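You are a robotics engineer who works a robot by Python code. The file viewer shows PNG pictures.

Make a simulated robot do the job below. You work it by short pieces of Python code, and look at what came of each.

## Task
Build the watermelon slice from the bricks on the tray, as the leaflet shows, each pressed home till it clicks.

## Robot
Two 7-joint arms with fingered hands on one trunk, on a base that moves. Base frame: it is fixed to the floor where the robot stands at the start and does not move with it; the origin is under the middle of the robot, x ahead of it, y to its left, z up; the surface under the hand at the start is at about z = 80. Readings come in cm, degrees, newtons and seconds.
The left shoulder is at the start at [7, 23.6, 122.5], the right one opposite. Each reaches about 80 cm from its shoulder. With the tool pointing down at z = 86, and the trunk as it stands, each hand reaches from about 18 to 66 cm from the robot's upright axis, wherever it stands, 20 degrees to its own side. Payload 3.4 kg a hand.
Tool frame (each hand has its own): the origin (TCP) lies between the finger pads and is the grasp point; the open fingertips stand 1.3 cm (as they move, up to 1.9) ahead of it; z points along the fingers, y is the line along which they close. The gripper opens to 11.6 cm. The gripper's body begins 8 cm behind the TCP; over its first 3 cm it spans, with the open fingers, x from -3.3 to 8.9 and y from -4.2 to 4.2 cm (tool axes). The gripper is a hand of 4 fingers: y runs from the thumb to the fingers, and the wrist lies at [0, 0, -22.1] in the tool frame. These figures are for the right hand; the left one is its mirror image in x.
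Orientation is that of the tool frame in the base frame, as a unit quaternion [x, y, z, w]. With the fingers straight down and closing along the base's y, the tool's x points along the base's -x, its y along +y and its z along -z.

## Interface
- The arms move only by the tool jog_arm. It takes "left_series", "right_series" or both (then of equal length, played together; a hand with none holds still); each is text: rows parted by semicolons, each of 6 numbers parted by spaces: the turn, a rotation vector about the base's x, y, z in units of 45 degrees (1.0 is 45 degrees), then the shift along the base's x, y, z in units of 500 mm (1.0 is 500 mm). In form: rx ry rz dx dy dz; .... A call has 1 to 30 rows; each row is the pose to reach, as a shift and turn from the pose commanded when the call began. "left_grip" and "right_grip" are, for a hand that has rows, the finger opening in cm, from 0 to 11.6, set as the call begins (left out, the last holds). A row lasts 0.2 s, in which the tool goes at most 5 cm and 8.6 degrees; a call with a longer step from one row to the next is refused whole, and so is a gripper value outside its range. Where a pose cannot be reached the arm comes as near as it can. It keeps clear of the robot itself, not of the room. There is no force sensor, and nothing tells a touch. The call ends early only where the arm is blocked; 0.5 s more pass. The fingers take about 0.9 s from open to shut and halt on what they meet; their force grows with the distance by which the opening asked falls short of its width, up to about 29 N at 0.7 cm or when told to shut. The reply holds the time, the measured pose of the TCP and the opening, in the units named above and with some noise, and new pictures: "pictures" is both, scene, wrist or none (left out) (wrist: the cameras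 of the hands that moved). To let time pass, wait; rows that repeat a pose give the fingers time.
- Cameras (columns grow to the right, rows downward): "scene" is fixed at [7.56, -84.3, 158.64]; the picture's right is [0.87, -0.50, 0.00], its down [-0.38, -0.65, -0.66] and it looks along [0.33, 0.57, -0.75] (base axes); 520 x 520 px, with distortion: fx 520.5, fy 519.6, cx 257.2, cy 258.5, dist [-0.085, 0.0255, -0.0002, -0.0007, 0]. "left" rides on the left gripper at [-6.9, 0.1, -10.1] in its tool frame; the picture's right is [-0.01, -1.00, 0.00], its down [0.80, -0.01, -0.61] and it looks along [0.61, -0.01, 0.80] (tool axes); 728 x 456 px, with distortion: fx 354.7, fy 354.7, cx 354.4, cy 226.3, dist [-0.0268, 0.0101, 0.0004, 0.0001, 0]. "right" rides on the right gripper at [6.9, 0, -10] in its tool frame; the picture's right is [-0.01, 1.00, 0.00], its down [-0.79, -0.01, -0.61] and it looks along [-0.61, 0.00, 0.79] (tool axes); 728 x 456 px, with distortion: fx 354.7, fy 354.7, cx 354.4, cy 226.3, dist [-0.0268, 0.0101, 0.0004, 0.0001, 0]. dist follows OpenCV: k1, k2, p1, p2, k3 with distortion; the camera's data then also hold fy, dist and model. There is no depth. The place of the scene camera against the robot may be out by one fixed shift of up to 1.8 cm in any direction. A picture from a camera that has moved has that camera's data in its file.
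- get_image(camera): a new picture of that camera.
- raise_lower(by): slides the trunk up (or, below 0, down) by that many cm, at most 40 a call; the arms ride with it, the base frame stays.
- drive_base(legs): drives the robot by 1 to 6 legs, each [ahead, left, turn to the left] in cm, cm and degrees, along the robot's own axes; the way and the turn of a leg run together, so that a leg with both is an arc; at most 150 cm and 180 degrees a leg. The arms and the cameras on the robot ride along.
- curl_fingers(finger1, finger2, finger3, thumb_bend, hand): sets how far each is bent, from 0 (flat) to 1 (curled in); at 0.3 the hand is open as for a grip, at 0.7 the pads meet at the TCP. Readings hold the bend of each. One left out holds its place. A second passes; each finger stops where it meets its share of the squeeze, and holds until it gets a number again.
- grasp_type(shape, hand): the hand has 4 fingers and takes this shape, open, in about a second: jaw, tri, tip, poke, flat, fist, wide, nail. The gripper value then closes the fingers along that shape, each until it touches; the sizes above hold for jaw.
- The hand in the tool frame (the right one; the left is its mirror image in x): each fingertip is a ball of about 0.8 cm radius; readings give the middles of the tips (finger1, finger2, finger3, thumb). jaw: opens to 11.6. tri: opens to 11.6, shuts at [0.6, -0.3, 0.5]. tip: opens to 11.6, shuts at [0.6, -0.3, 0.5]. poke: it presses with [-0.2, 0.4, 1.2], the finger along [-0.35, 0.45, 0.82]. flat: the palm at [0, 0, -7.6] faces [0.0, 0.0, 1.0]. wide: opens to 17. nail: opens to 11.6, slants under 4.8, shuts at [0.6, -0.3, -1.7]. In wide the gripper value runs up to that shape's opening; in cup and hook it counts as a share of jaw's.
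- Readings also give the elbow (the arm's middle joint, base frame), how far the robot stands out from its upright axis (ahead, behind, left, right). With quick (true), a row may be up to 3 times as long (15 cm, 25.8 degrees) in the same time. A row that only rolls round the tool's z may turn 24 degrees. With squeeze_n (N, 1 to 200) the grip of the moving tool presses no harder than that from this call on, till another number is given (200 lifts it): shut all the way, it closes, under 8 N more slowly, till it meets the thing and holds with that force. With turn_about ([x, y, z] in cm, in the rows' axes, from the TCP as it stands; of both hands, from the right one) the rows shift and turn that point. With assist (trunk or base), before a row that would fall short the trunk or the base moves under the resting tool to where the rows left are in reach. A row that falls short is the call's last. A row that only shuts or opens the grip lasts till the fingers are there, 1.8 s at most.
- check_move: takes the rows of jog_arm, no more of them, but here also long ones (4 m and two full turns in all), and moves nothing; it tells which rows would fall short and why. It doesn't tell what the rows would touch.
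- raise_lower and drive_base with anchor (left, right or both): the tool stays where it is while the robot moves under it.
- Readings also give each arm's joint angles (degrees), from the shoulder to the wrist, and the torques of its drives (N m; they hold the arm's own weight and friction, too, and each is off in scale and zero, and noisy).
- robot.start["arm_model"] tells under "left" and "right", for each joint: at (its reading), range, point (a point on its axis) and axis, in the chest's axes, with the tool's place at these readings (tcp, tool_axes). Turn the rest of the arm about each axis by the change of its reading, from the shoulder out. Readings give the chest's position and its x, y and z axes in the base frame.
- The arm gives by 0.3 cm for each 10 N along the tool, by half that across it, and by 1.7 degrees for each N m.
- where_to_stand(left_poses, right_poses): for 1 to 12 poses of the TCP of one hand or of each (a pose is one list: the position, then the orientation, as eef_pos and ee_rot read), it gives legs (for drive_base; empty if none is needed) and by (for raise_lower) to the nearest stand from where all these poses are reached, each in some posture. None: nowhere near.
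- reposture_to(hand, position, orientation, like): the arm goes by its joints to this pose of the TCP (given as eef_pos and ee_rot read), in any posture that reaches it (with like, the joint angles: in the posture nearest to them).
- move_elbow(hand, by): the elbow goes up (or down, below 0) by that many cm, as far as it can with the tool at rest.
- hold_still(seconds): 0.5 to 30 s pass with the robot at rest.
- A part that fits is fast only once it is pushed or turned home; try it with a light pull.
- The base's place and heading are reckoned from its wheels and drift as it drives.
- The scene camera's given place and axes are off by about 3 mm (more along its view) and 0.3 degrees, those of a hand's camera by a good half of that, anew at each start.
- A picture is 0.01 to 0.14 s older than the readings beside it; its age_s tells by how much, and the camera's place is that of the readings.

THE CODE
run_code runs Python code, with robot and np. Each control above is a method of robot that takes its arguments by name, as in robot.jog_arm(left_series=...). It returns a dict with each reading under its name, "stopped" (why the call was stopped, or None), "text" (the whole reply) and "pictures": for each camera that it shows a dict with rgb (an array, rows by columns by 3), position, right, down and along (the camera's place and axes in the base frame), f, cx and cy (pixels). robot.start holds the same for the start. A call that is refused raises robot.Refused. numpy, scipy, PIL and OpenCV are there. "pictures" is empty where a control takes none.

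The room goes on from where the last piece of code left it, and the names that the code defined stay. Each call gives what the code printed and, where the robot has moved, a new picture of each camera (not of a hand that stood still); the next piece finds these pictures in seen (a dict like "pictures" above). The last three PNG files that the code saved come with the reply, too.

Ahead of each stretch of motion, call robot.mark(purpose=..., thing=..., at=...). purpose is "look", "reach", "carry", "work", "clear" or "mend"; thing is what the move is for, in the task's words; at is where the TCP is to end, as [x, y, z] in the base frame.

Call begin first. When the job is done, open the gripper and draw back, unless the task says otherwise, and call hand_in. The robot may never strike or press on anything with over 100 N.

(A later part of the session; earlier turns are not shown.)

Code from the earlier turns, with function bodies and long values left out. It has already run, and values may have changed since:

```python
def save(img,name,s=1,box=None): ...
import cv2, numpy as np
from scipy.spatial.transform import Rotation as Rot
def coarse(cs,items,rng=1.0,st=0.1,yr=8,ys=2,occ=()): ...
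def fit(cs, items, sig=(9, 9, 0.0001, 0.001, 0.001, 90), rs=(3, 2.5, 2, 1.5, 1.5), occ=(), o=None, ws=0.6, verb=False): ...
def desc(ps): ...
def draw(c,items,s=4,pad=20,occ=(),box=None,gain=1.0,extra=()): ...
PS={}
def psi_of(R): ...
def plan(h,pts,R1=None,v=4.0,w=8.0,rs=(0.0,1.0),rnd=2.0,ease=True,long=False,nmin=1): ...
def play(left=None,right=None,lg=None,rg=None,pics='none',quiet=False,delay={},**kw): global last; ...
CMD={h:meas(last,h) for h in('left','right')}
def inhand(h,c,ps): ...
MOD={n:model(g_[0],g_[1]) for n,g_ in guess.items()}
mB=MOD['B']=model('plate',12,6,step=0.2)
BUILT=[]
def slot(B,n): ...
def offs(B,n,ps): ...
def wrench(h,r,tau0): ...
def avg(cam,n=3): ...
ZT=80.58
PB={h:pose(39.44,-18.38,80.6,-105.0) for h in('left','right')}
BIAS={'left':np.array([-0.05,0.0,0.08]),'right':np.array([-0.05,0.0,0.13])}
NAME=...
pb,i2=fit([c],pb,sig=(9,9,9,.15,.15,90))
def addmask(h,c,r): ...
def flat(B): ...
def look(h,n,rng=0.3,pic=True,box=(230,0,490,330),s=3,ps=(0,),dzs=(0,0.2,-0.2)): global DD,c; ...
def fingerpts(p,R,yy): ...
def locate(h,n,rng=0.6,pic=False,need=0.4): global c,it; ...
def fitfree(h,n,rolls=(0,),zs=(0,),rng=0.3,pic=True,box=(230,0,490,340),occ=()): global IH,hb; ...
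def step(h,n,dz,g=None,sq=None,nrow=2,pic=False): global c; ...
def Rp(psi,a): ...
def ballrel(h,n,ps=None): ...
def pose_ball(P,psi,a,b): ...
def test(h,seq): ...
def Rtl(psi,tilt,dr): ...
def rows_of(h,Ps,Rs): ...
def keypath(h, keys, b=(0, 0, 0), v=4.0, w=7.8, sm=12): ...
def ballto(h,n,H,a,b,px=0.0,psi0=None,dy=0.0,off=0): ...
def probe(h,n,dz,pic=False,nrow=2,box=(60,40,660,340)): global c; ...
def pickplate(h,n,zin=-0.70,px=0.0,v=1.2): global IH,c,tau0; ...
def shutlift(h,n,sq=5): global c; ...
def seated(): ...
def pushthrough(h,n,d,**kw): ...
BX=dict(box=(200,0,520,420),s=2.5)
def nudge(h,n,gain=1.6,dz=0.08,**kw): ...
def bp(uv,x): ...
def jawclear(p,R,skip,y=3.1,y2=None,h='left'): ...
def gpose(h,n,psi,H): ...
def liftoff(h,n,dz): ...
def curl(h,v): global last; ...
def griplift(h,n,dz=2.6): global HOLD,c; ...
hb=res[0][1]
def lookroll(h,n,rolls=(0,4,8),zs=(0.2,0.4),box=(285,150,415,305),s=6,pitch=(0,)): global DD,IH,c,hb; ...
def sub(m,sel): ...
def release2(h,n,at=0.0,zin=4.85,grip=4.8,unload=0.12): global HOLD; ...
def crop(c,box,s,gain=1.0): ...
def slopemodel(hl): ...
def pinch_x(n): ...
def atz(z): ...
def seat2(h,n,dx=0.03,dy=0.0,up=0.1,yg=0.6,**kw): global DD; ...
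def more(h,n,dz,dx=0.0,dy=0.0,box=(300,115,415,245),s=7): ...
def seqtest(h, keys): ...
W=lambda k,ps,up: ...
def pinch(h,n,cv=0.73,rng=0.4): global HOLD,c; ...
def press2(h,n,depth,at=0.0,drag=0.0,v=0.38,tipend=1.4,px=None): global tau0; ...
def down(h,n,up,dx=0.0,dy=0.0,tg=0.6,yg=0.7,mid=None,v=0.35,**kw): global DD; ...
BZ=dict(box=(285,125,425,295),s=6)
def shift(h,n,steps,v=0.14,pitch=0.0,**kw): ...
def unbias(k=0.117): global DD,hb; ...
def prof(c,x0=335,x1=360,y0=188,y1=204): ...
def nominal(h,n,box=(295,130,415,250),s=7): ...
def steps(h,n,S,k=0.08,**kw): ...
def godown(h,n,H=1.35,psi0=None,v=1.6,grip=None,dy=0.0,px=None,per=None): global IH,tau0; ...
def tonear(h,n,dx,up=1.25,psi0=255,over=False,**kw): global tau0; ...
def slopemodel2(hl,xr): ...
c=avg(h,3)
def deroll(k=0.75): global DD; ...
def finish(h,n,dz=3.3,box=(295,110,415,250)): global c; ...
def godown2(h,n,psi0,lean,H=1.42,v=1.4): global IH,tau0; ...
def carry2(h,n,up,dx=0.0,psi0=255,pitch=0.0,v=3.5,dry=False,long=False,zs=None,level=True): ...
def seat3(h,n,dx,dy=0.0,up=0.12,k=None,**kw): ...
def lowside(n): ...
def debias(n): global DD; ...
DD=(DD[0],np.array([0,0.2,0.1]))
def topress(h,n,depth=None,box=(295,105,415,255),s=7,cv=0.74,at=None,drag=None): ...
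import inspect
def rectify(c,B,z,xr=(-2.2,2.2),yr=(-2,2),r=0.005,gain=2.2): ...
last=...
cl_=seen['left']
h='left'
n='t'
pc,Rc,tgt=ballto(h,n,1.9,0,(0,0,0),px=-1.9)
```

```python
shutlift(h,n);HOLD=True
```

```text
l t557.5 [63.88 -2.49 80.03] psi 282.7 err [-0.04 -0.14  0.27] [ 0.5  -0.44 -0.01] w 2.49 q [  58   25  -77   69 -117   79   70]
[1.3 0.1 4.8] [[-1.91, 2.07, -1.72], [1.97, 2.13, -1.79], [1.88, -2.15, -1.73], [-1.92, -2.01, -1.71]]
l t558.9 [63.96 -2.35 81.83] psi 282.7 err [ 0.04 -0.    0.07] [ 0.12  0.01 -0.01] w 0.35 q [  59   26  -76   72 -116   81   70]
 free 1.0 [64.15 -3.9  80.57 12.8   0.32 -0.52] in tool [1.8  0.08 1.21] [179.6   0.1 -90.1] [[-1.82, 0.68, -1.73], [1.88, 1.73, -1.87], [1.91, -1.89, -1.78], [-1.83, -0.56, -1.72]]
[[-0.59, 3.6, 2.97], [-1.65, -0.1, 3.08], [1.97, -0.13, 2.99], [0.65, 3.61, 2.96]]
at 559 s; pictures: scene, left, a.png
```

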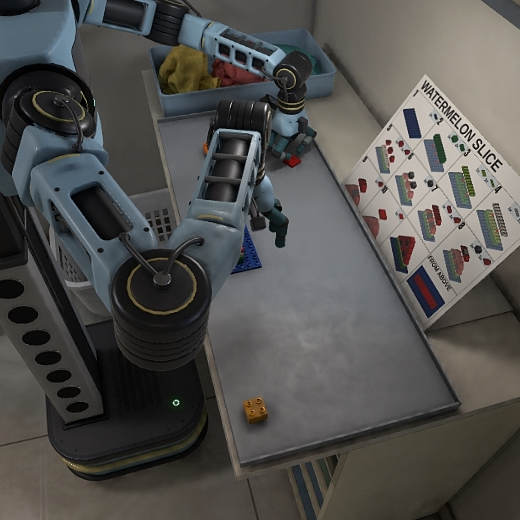

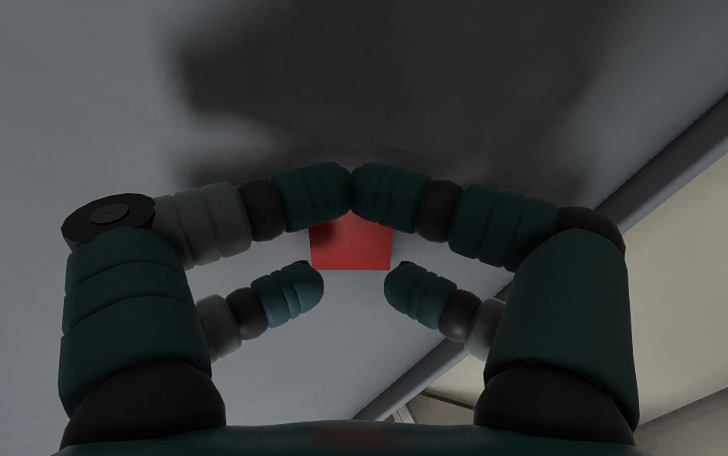

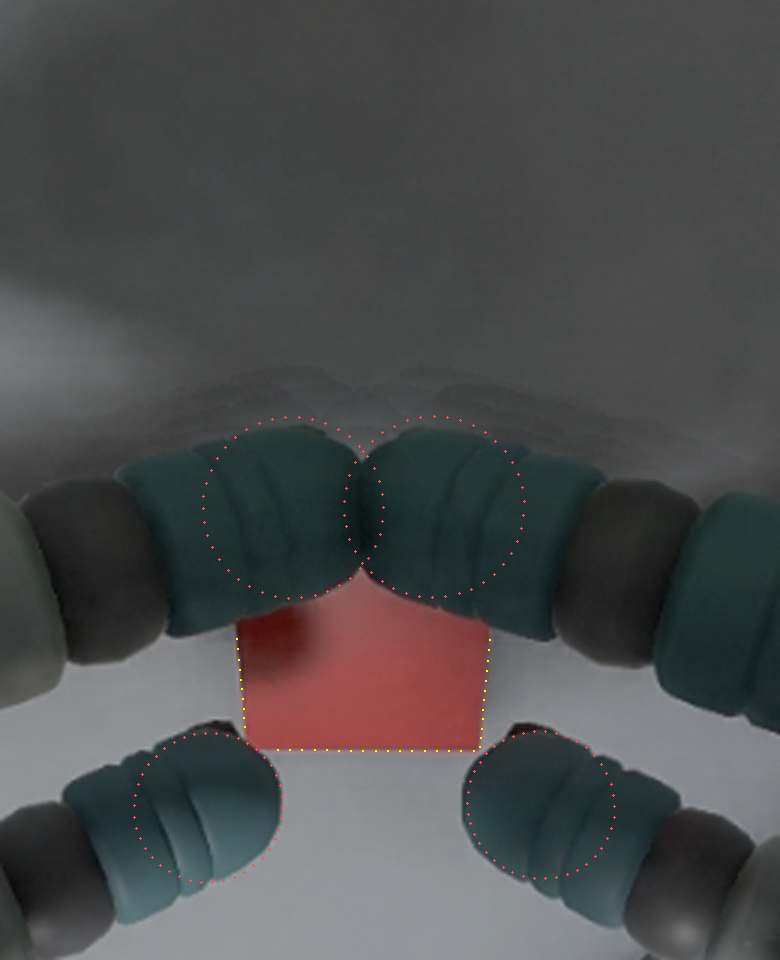

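```python
HOLD=False
PS[n]=(Rot.from_euler('z',12.75,degrees=True).as_matrix(),np.array([64.15,-3.9,80.58]))
tau0=last[h+'_joint torques']
pc,Rc,tgt=ballto(h,n,-0.60,0,(0,0,0),px=-1.9)
p0=CMD[h][0];print(pc-p0)
robot.mark(purpose='mend',thing=NAME[n],at=(tgt+[0,0,0.2]).round(1).tolist())
d=pc-p0
Ps=np.array([p0+d*s for s in([0.3,0.3,0.03],[0.7,0.7,0.1],[1,1,0.25],[1,1,0.5],[1,1,0.8],[1,1,1])])
play(left=rows_of(h,Ps,[Rc]*len(Ps)),lg=4.2)
locate(h,n,need=0.3);print(ballrel(h,n),wrench(h,last,tau0)[0]);IH=inhand(h,c,PS[n])
```

```text
[-0.10188515  0.06899846 -1.79721806]
l t560.5 [63.79 -2.35 80.14] psi 282.8 err [-0.03 -0.07  0.18] [ 0.22 -0.41 -0.  ] w 4.11 q [  58   26  -77   70 -117   79   70]
t [64.17 -3.87 80.56 12.71] 0.96 in tool [ 2.02 -0.03 -0.37] cam-cmd [-0.11  0.38  0.23]
[[-2.62, 3.93, 1.21], [-2.58, 0.14, 1.19], [2.73, 0.12, 1.15], [2.72, 3.88, 1.27]] [-0.3  1.2  6.2]
at 561 s; pictures: scene, left
```

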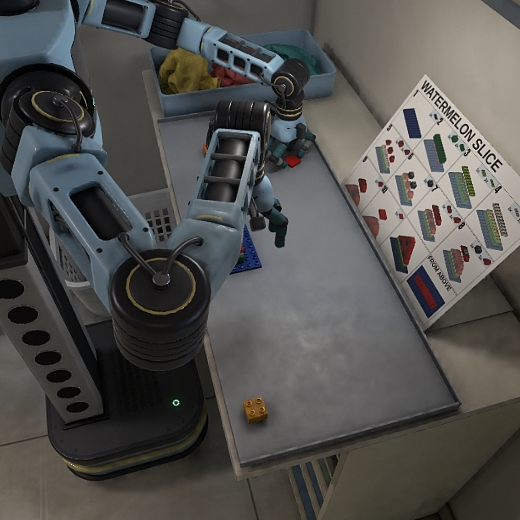

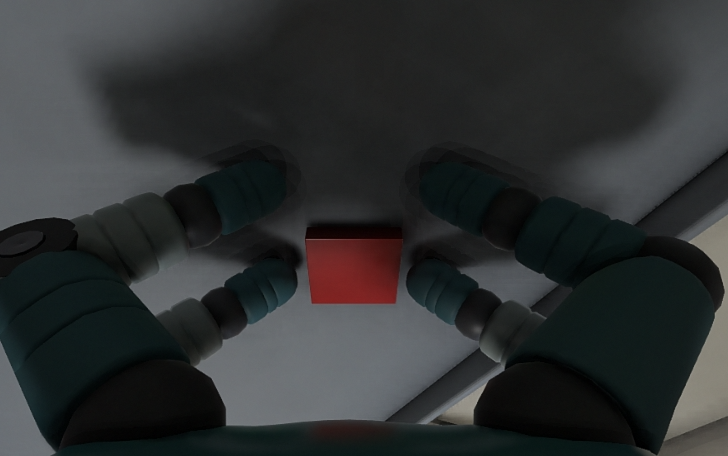

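```python
robot.mark(purpose='reach',thing=NAME[n],at=CMD[h][0].round(1).tolist())
play(left=np.zeros((6,6)),lg=0,squeeze_n=6);print(wrench(h,last,tau0)[0],last[h+'_fingertips'],last['left_gripper_width'])
c=avg(h,3);addmask(h,c,last);fitfree(h,n,zs=(0,),box=(270,140,440,330));print(ballrel(h,n,hb[0][1]))
save(crop(c,(270,190,440,330),6,2.2),'b.png')
```

```text
l t566.7 [63.91 -2.18 80.13] psi 282.8 err [0.09 0.1  0.17] [ 0.22 -0.41 -0.  ] w 0.7 q [  58   25  -77   70 -117   79   70]
[ 1.  -0.1  2.6] [[-1.95, 0.69, -1.87], [1.92, 1.9, -1.87], [1.91, -1.98, -1.92], [-1.92, -0.54, -1.81]] 0.7
 free 0.88 [64.11 -3.99 80.38 12.46  0.21 -0.41] in tool [ 2.09 -0.01 -0.42] [179.6  -0.5 -89.7] [[-1.95, 0.69, -1.87], [1.92, 1.9, -1.87], [1.91, -1.98, -1.92], [-1.92, -0.54, -1.81]]
[[-0.73, 4.02, 1.48], [-1.92, 0.15, 1.44], [1.96, 0.18, 1.52], [0.5, 4.0, 1.43]]
at 569 s; pictures: scene, left, a.png, b.png
```

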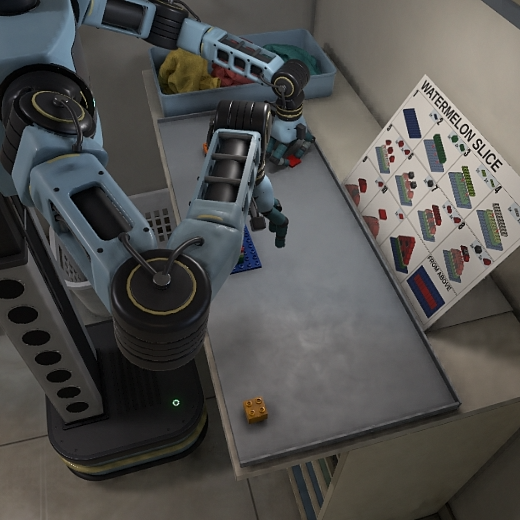

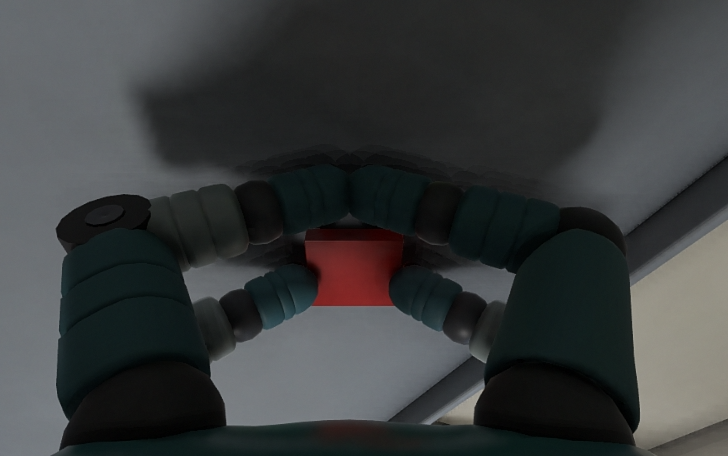

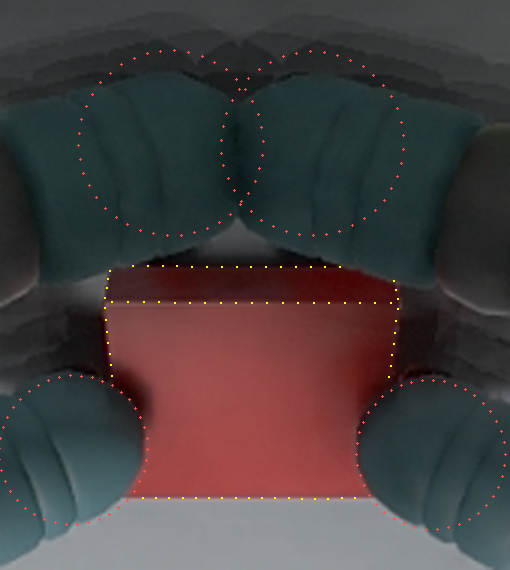

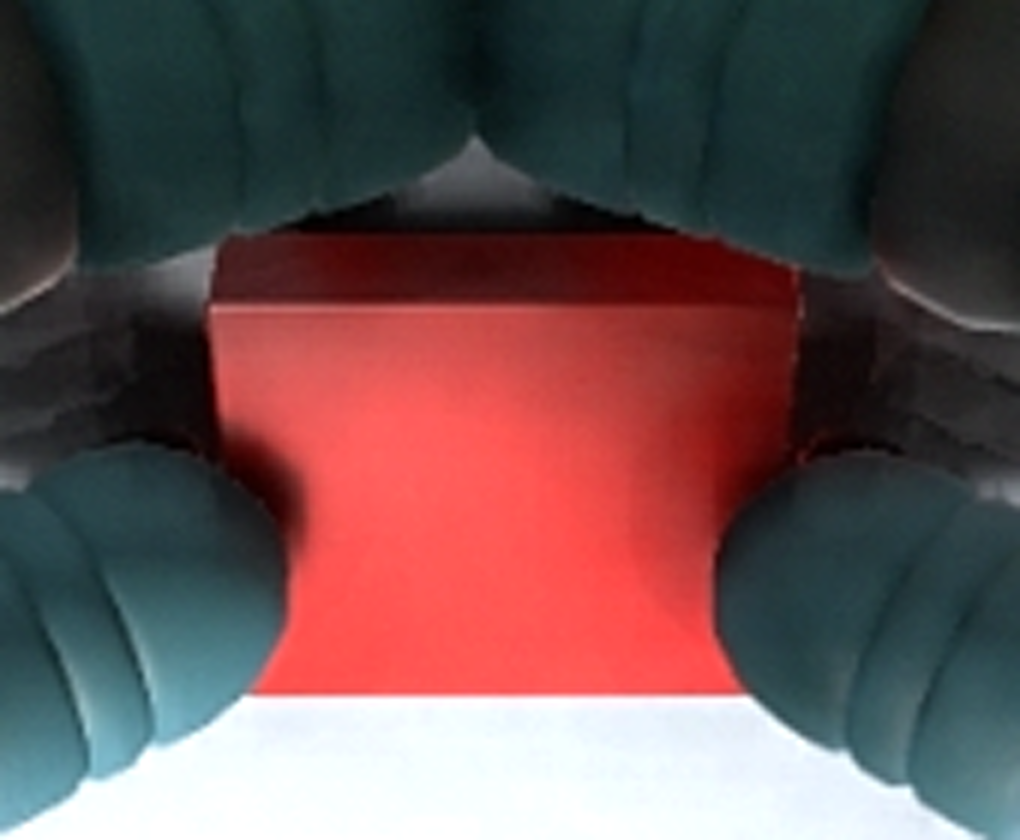

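```python
robot.mark(purpose='carry',thing=NAME[n],at=(CMD[h][0]+[0,0,1.6]).round(1).tolist())
play(left=np.array([[0,0,0,0,0,z/50] for z in(0.35,0.9,1.6)]))
c=avg(h,3);addmask(h,c,last);fitfree(h,n,zs=(0,0.3,1.0,1.4),box=(270,140,440,330));print(ballrel(h,n,hb[0][1]))
save(crop(c,(270,190,440,330),6,2.2),'b.png')
```

```text
l t571.0 [63.78 -2.29 81.43] psi 282.8 err [-0.04 -0.01 -0.13] [ 0.31 -0.48 -0.  ] w 0.46 q [  59   27  -76   73 -117   81   71]
 free 0.93 [64.2  -3.9  81.61 12.34 -0.84  0.51] in tool [ 2.02 -0.02 -0.23] [-179.6    0.5  -89.7] [[-1.95, 0.69, -1.87], [1.9, 1.8, -1.87], [1.92, -1.9, -1.87], [-1.92, -0.54, -1.81]]
[[-0.72, 3.98, 1.62], [-1.81, 0.13, 1.66], [1.89, 0.13, 1.63], [0.51, 3.96, 1.55]]
at 571 s; pictures: scene, left, a.png, b.png
```

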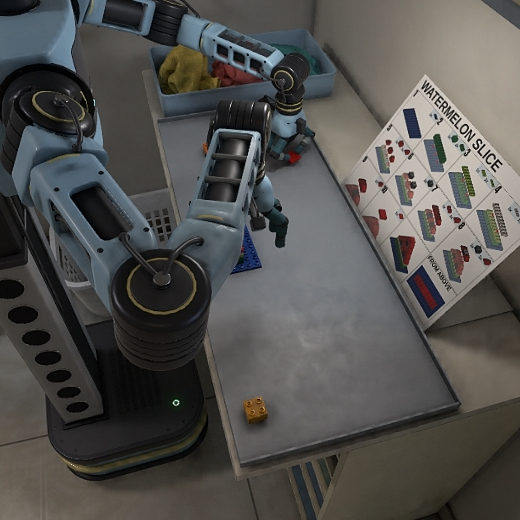

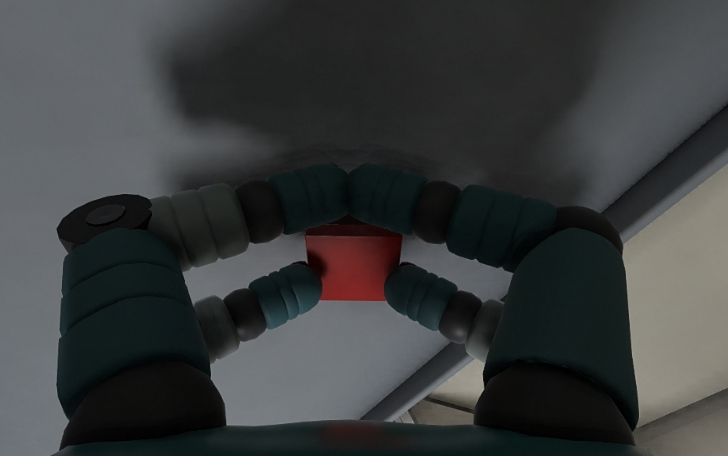

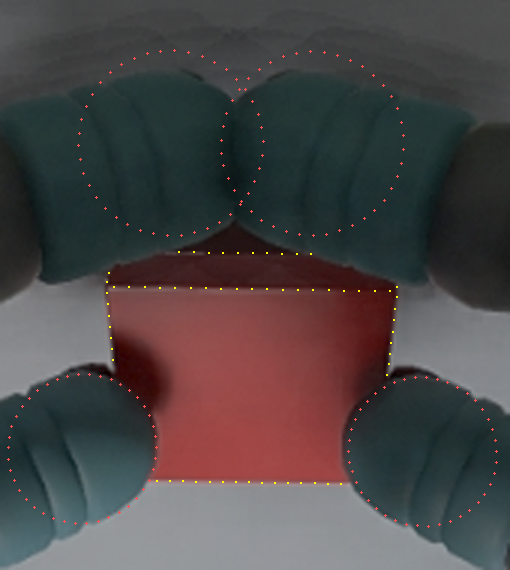

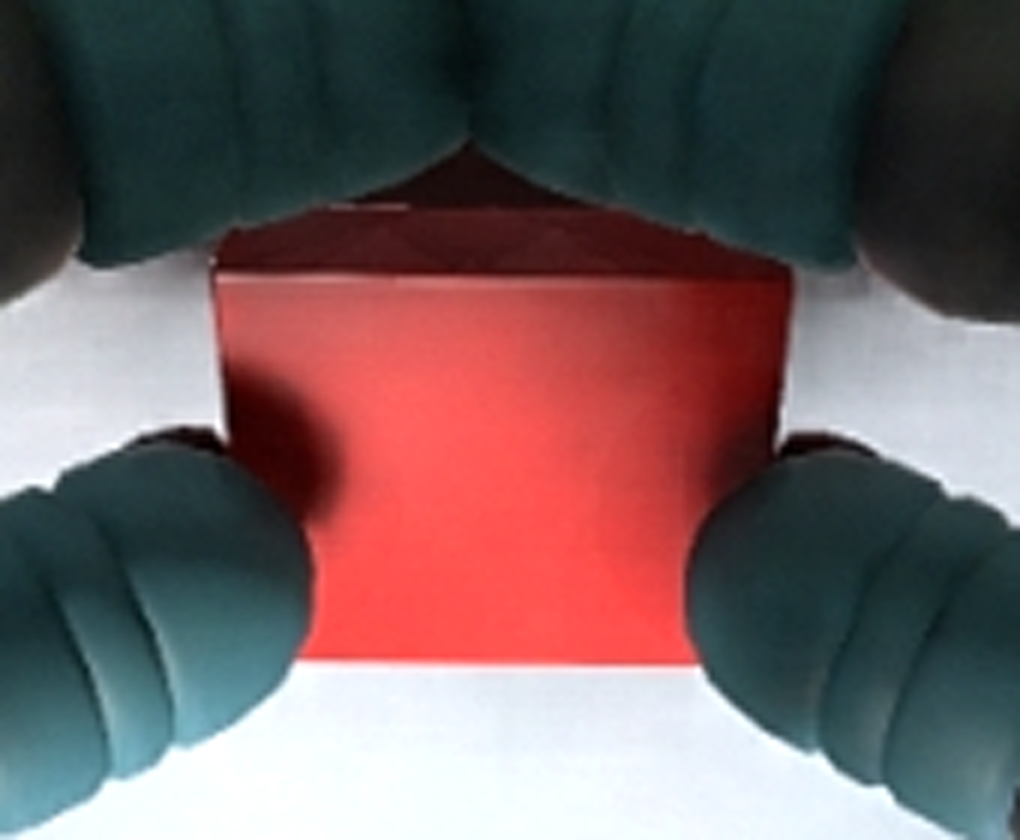

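```python
HOLD=True
c_a=c
def edge_rows(cc,col=(335,372)):
    g=cc['rgb'][215:310,col[0]:col[1]].astype(float);r=(g[...,0]-g[...,1]).mean(1)
    d=np.diff(r);i=np.argmin(d[60:])+60;w=-d[i-2:i+3].clip(max=0);far=215+0.5+(w*np.arange(i-2,i+3)).sum()/w.sum()
    r0=g[...,0].mean(1);d=np.diff(r0);i=np.argmax(d[:40]);w=d[i-2:i+2].clip(min=0);near=215+0.5+(w*np.arange(i-2,i+2)).sum()/w.sum()
    return round(near,2),round(far,2)
print(edge_rows(c_a))
for i in range(4):
    cc=avg(h,4);r_=robot.get_image(camera='left');print(r_['time_s'],edge_rows(cc),r_['left_fingertips'][1:3])
```

```text
(np.float64(235.69), np.float64(300.33))
Traceback (most recent call last):
  File "code282", line 10, in <module>
    cc=avg(h,4);r_=robot.get_image(camera='left');print(r_['time_s'],edge_rows(cc),r_['left_fingertips'][1:3])
                                                        ~~^^^^^^^^^^
KeyError: 'time_s'
at 571 s; pictures: none, as the robot has not moved
```

```python
print(r_.keys(),r_['text'][:200])
print(edge_rows(cc))
for i in range(3):
    cc=avg(h,4);print(edge_rows(cc))
r_=robot.hold_still(seconds=1.5);print(r_['time_s'],r_['left_fingertips'])
cc=avg(h,4);print(edge_rows(cc))
```

```text
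dict_keys(['stopped', 'text', 'taken', 'pictures']) taken
(np.float64(235.7), np.float64(300.33))
(np.float64(235.69), np.float64(300.33))
(np.float64(235.7), np.float64(300.33))
(np.float64(235.69), np.float64(300.32))
572.5 [[-1.95, 0.69, -1.87], [1.9, 1.8, -1.87], [1.92, -1.9, -1.87], [-1.92, -0.54, -1.81]]
(np.float64(235.66), np.float64(300.32))
at 573 s; pictures: scene
```

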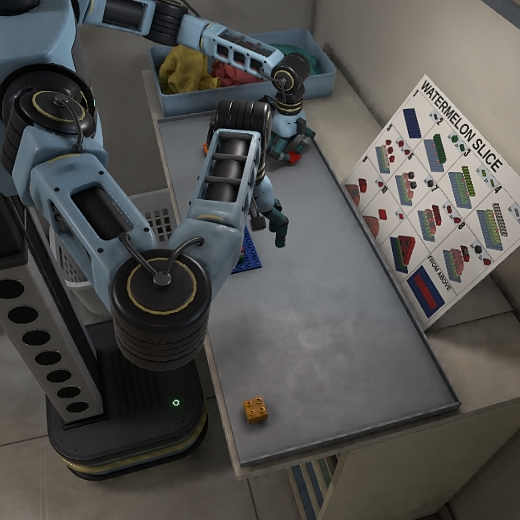

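```python
print(desc(PB['left']),desc(PB['right']),BIAS,BX,BZ)
rows=carry2(h,n,1.4,dx=0.0,psi0=256,v=2.6,dry=True)
ok=carry2(h,n,1.4,dx=0.0,psi0=256,v=2.6)
if ok:
    tau0=last[h+'_joint torques'];print(last['left_fingertips'])
    look(h,n,rng=0.6,box=(260,0,450,330),s=3)
```

```text
[  38.66  -18.27   80.53 -104.14    0.28    0.15] [  38.93  -18.22   80.53 -104.29   -0.19    0.16] {'left': array([0.  , 0.22, 0.03]), 'right': array([-0.08, -0.15,  0.03])} {'box': (200, 0, 520, 420), 's': 2.5} {'box': (285, 125, 425, 295), 's': 6}
NOT MOVED 16 every row is in reach [ 39.07666588 -16.57188084  93.19100838] 256.182871999939
l t576.9 [ 39.05 -16.54  93.21] psi 256.2 err [-0.03  0.03  0.02] [ 0.12 -0.34  0.01] w 0.46 q [  67    9  -84  108 -111   99   96]
[[-1.95, 0.69, -1.87], [1.9, 1.8, -1.87], [1.92, -1.9, -1.87], [-1.92, -0.54, -1.81]]
 held [ 2.08 -0.03 -0.18] 0.91 | plate [  38.67  -18.27   80.57 -104.      0.16    0.2 ] 0.51 [] | OFF [ 0.05 -0.19  1.24] rot [ 0.2 -0.1  0.1] | cam-cmd [-0.19  0.29 -0.03]
at 577 s; pictures: scene, left, a.png
```

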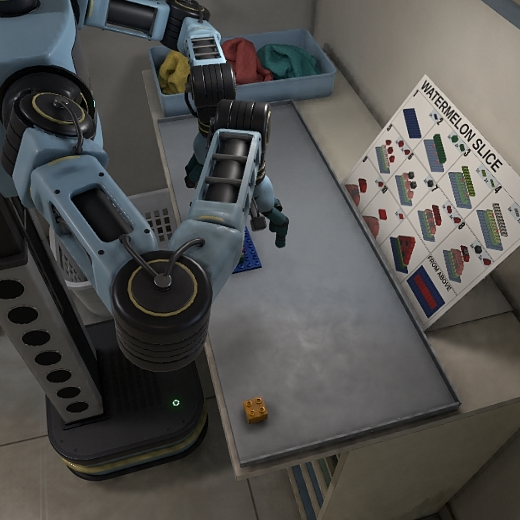

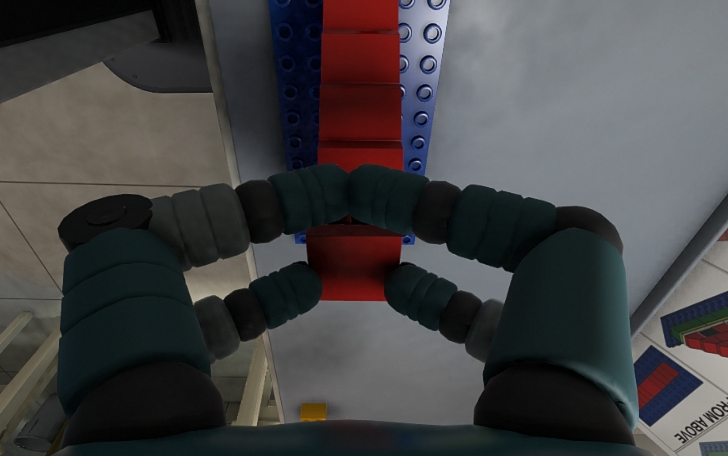

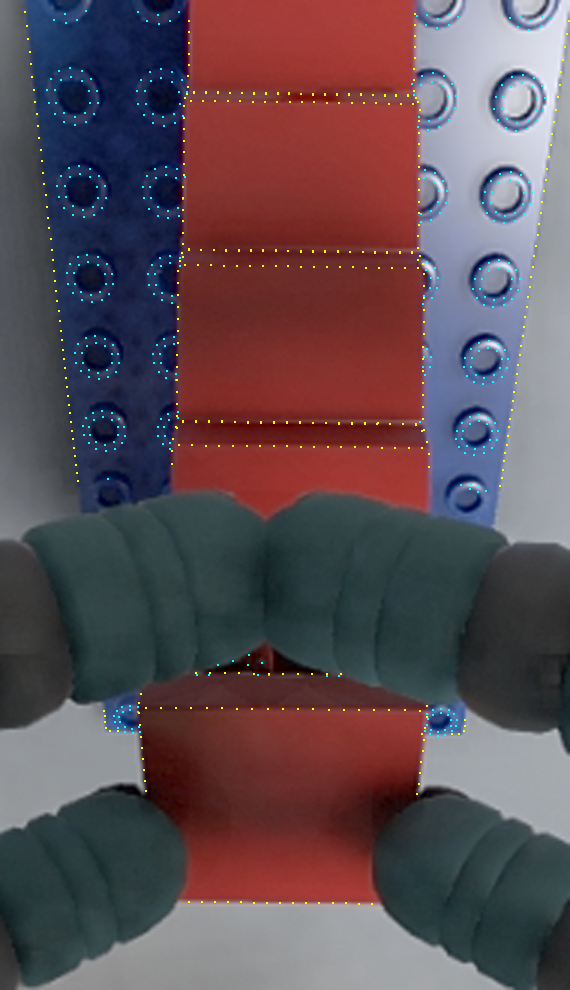

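```python
cLf=c;DDl=DD;hbl=hb;pbl=pb
save(crop(cLf,(300,15,420,175),7,2.2),'b.png')
def rlook(z0,pic=True,off=(0,0)):
    global cRt,pbr,hbr,DDr
    cRt=avg('right',5)
    r_=last
    addmask('right',cRt,last)
    B=flat(PB['right']);W_=lambda B:[(mB,B)]+[(MOD[k],slot(B,k)) for k in BUILT]
    T=lambda B:(slot(B,'t')[0],slot(B,'t')[1]+B[0]@[off[0],off[1],z0])
    res=[]
    for dz in(0,0.17,-0.17):
        B1=(B[0],B[1]+[0,0,dz]);b=coarse([cRt],W_(B1),rng=0.4,st=0.06,yr=0.5,ys=0.5,occ=[(MOD['t'],T(B1))])
        b,i2=fit([cRt],b,sig=(9,9,9,.25,.25,90),occ=[(MOD['t'],T(b[0][1]))],o=slot(B1,'t')[1],rs=(3,2.5,2,1.5,1.2),ws=0.4);res.append((i2['good'],b))
    res.sort(key=lambda r:-r[0]);pbr=res[0][1];B=pbr[0][1];PB['right']=B
    print(' R wall',[(r[0],slot(r[1][0][1],'t')[1].round(2).tolist()) for r in res],desc(B))
    b=coarse([cRt],[(MOD['t'],T(B))],rng=0.2,st=0.05,yr=1,ys=1,occ=pbr[1:]);hbr,i1=fit([cRt],b,sig=(9,9,9,2,2,3),occ=pbr[1:])
    DDr=offs(B,'t',hbr[0][1]);print(' R tile',i1['good'],DDr[0].round(2),DDr[1].round(1))
    if pic: save(draw(cRt,pbr+hbr,s=9,box=(315,290,400,390),gain=1.9),'c.png')
rlook(1.24,off=(0.05,-0.19))
```

```text
R wall [(0.54, [39.02, -18.15, 92.11]), (0.54, [39.02, -18.15, 92.11]), (0.54, [39.01, -18.15, 92.11])] [  39.04  -18.26   80.59 -104.29   -0.53    0.26]
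 R tile 0.76 [-0.14 -0.21  1.28] [ 0.2  1.1 -0. ]
at 577 s; pictures: b.png, c.png
```

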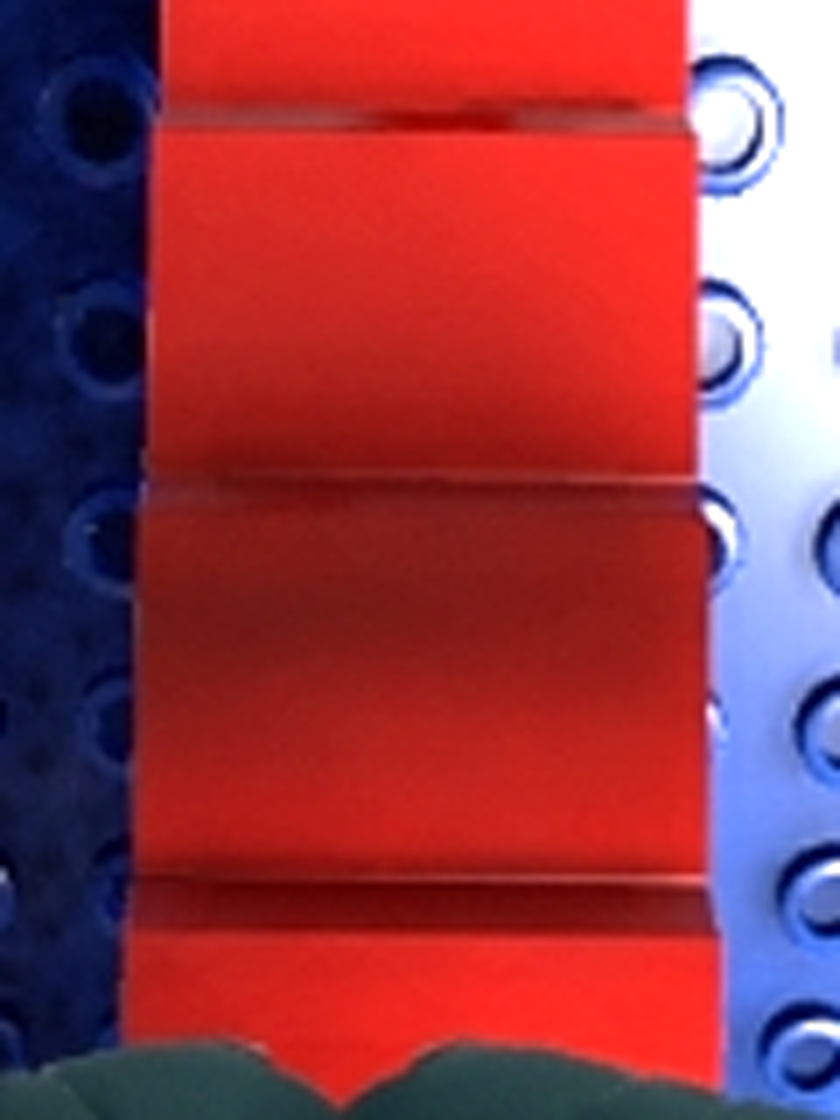

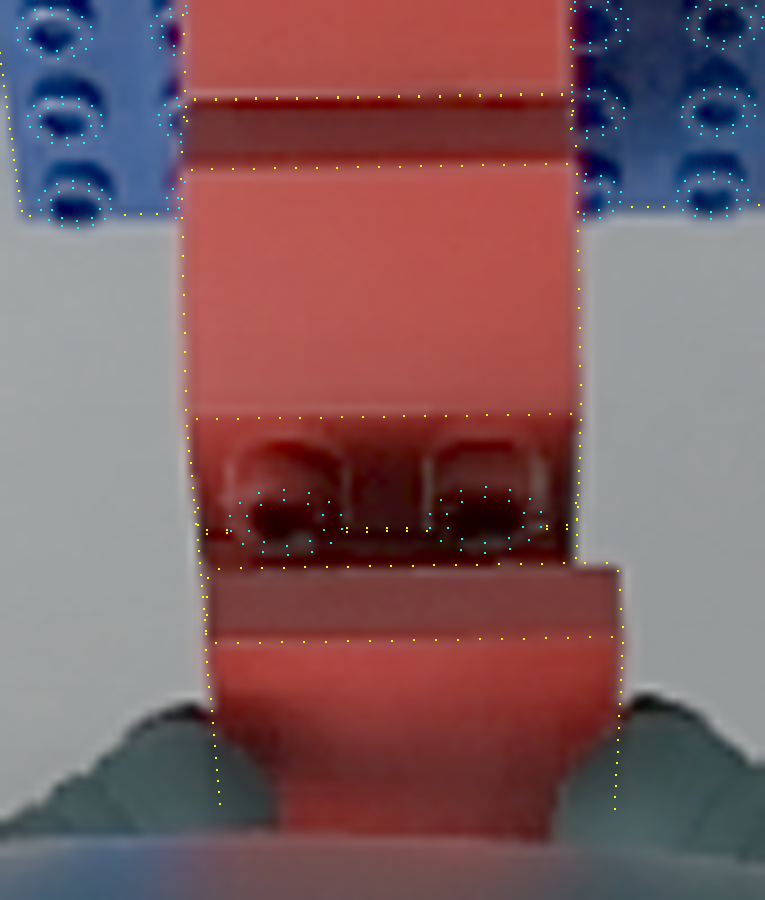

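```python
def stereo():
    global DD
    A=[];b=[]
    for cam,B,hbx,D in((c,PB['left'],hb,DD),(cRt,PB['right'],hbr,DDr)):
        v=(hbx[0][1][1]+[0,0,0.4]-cam['position'])@B[0];v/=np.linalg.norm(v);M=np.eye(3)-np.outer(v,v)
        w=1.0 if cam is c else 0.7
        A.append(M*w);b.append(M@D[0]*w)
    x=np.linalg.lstsq(np.vstack(A),np.concatenate(b),rcond=None)[0];print(' STEREO',x.round(3),'L',DD[0].round(2),'R',DDr[0].round(2))
    DD=(x,DD[1]);return x
x=stereo()
DD=(DD[0],DD[1]*0)
BT={'box':(280,120,430,320),'s':5}
down(h,n,0.68,mid=1.05,v=0.3,**BT)
rlook(DD[0][2],off=DD[0][:2]);x=stereo()
```

```text
STEREO [-0.043 -0.201  1.343] L [ 0.05 -0.19  1.24] R [-0.14 -0.21  1.28]
l t578.1 [ 39.35 -16.67  92.62] psi 256.2 err [ 0.09 -0.01  0.09] [ 0.12 -0.34  0.01] w 0.46 q [  67    9  -85  107 -112   98   96]
 held [ 2.06 -0.03 -0.2 ] 0.87 | plate [  38.72  -18.42   80.67 -104.13    0.23    0.15] 0.5 [] | OFF [0.08 0.12 0.65] rot [ 0.3 -0.   0. ] | cam-cmd [-0.03  0.1   0.12]
 F [1.1 0.7 0.1]
 R wall [(0.55, [39.01, -18.16, 92.11]), (0.55, [39.01, -18.16, 92.11]), (0.55, [39.01, -18.16, 92.11])] [  39.04  -18.27   80.59 -104.28   -0.5     0.26]
 R tile 0.66 [-0.08  0.13  0.67] [ 1.1  0.5 -1. ]
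 STEREO [0.007 0.123 0.725] L [0.08 0.12 0.65] R [-0.08  0.13  0.67]
at 578 s; pictures: scene, left, a.png, c.png
```

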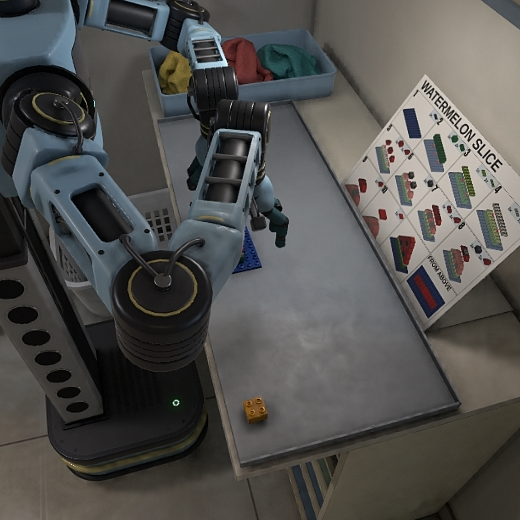

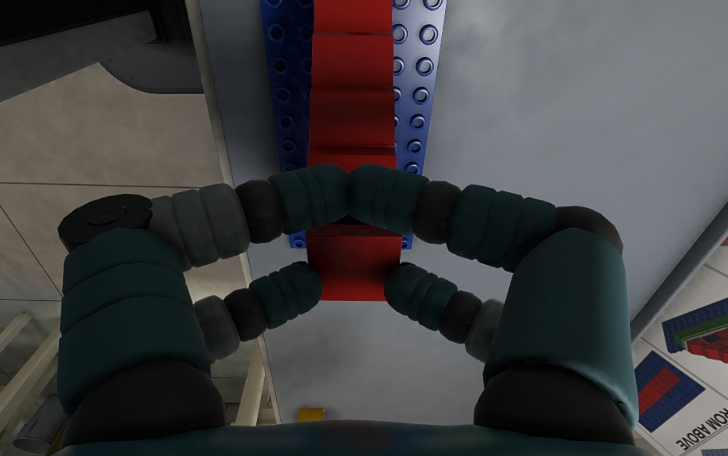

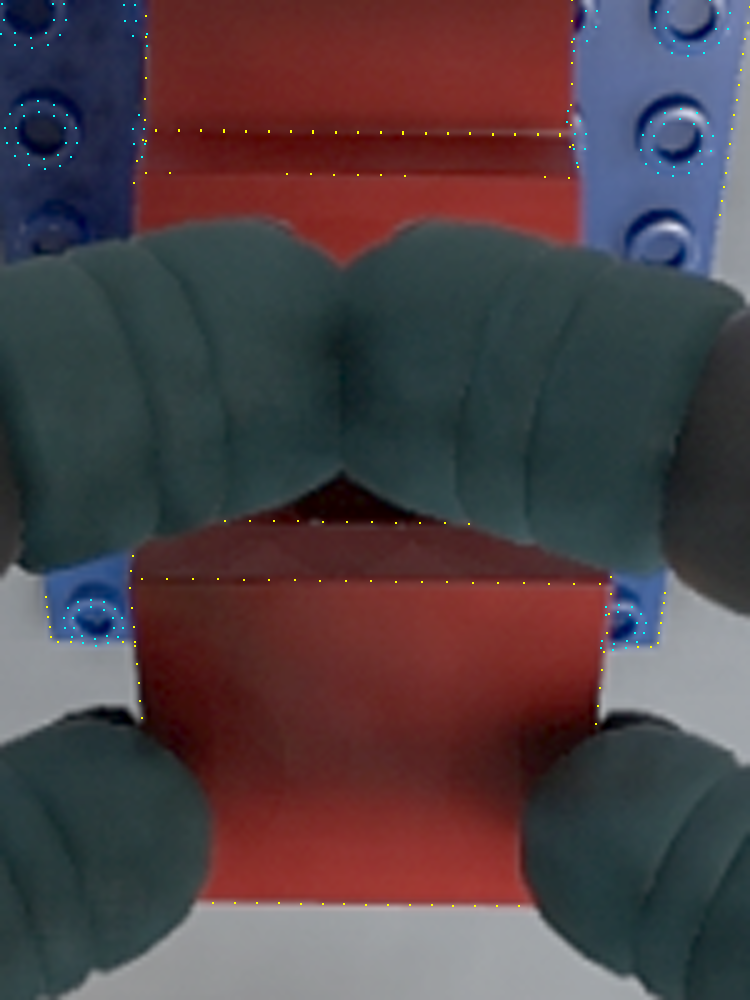

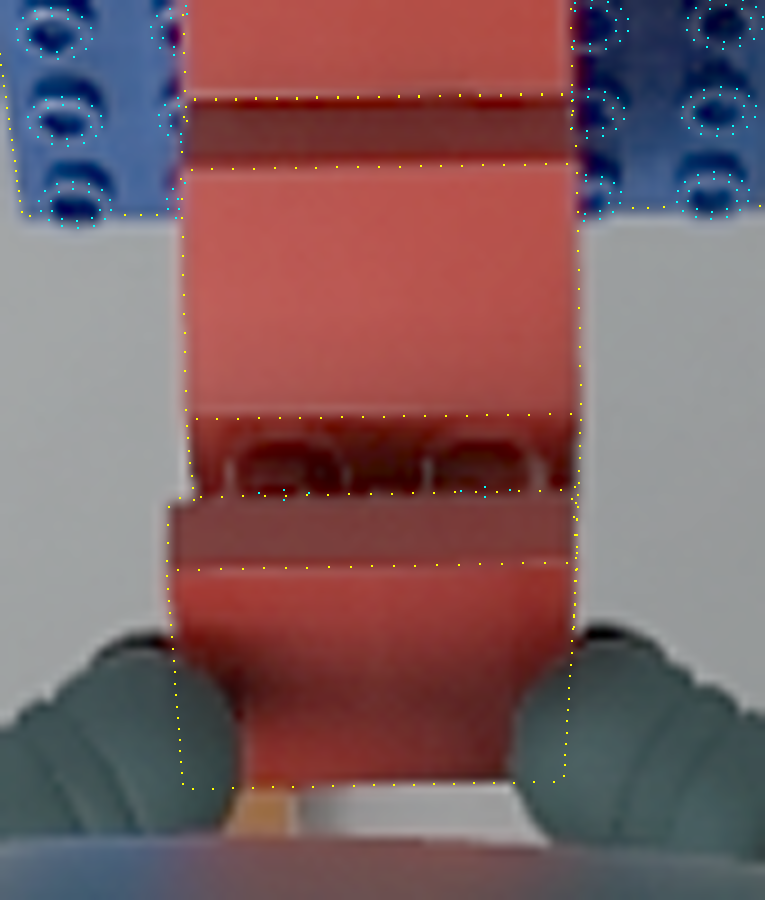

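```python
def mv(S):
    play(left=np.array([np.r_[0,0,0,PB[h][0]@np.array(s,float)/50] for s in S]))
    look(h,n,**BT);rlook(DD[0][2],off=DD[0][:2]);x=stereo();print(' F',wrench(h,last,tau0)[0],last['left_fingertips'][1:3]);return x
x=mv([(0,-0.08,-0.04),(0,-0.115,-0.12)])
```

```text
l t578.9 [ 39.19 -16.7   92.49] psi 256.2 err [ 0.04 -0.07  0.08] [ 0.12 -0.34  0.01] w 0.46 q [  67    9  -85  108 -112   98   96]
 held [ 2.1  -0.05 -0.16] 0.88 | plate [  38.77  -18.31   80.56 -104.02    0.14    0.26] 0.48 [] | OFF [0.04 0.05 0.47] rot [ 0.9 -0.1  1.1] | cam-cmd [ 0.05  0.3  -0.02]
 R wall [(0.54, [39.01, -18.16, 92.12]), (0.54, [39.01, -18.16, 92.12]), (0.54, [39.01, -18.16, 92.12])] [  39.03  -18.27   80.6  -104.27   -0.48    0.27]
 R tile 0.66 [-0.24  0.02  0.44] [ 0.2  0.5 -0.1]
 STEREO [-0.046  0.038  0.56 ] L [0.04 0.05 0.47] R [-0.24  0.02  0.44]
 F [ 0.9 -0.5 -0.4] [[1.9, 1.8, -1.87], [1.92, -1.9, -1.87]]
at 579 s; pictures: scene, a.png, c.png
```

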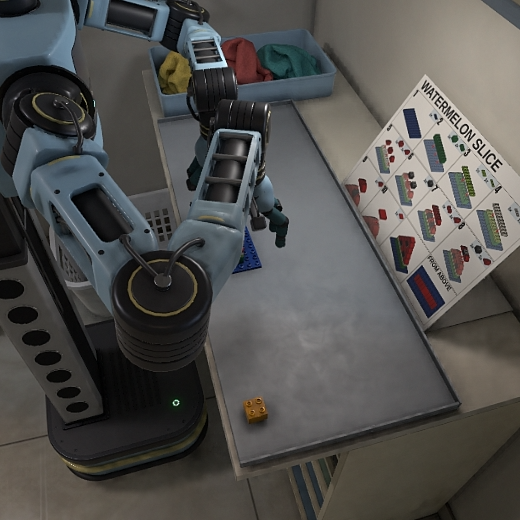

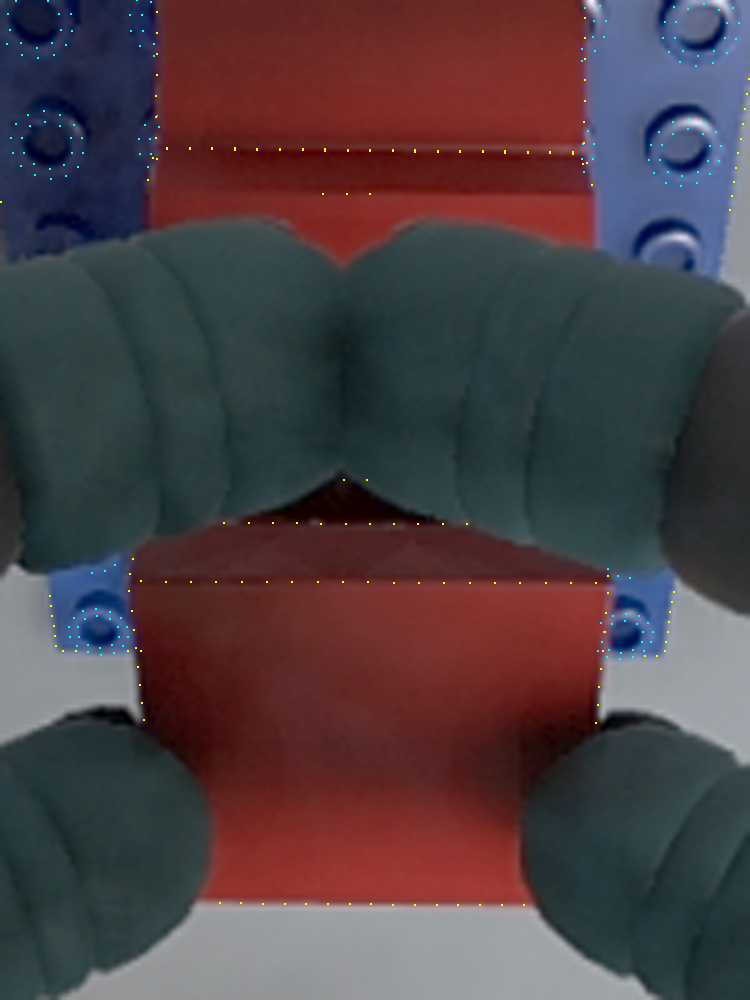

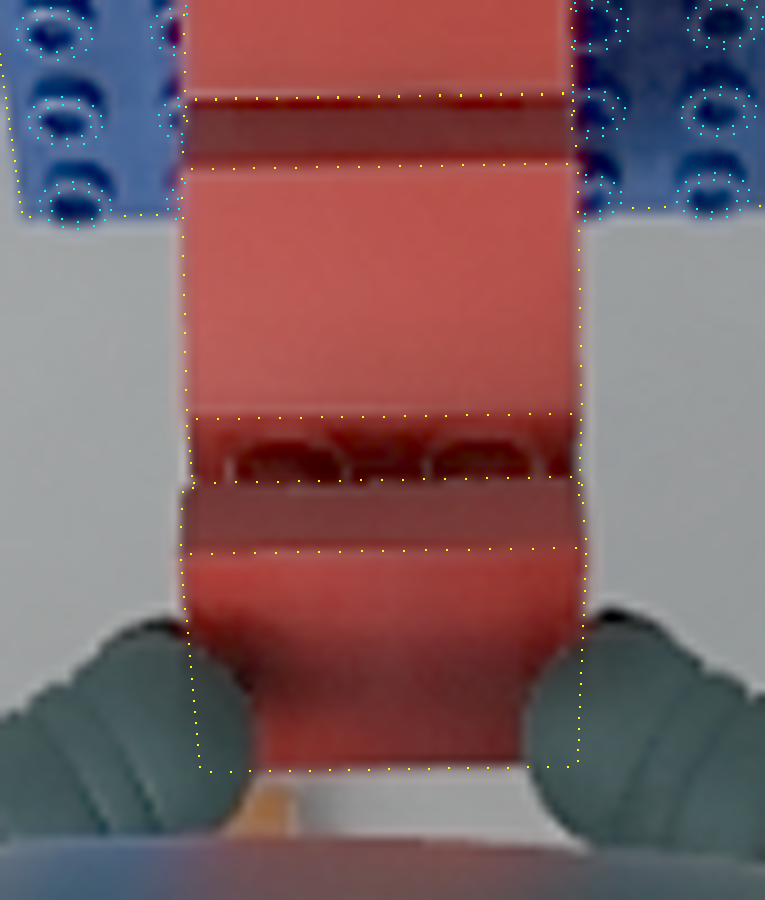

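```python
robot.mark(purpose='work',thing=NAME[n],at=(CMD[h][0]-[0,0,0.45]).round(1).tolist())
x=mv([(0.03,-0.02,-0.1),(0.035,-0.025,-0.27),(0.035,-0.025,-0.45)])
```

```text
l t579.7 [ 39.24 -16.62  92.07] psi 256.2 err [0.12 0.04 0.11] [-0.11 -0.23  0.01] w 0.45 q [  66    9  -86  107 -113   97   96]
 held [ 2.07 -0.06 -0.21] 0.83 | plate [  38.75  -18.3    80.6  -103.96    0.23    0.18] 0.49 [] | OFF [0.11 0.01 0.21] rot [0.  0.9 0.4] | cam-cmd [0.   0.24 0.16]
 R wall [(0.54, [39.0, -18.15, 92.12]), (0.54, [39.0, -18.15, 92.12]), (0.54, [39.0, -18.15, 92.12])] [  39.03  -18.25   80.6  -104.25   -0.47    0.29]
 R tile 0.67 [-0.19  0.05  0.2 ] [ 0.4  1.4 -1.4]
 STEREO [-0.002  0.022  0.324] L [0.11 0.01 0.21] R [-0.19  0.05  0.2 ]
 F [1.8 1.8 4.8] [[1.85, 1.67, -1.82], [1.92, -1.9, -1.87]]
at 580 s; pictures: scene, a.png, c.png
```

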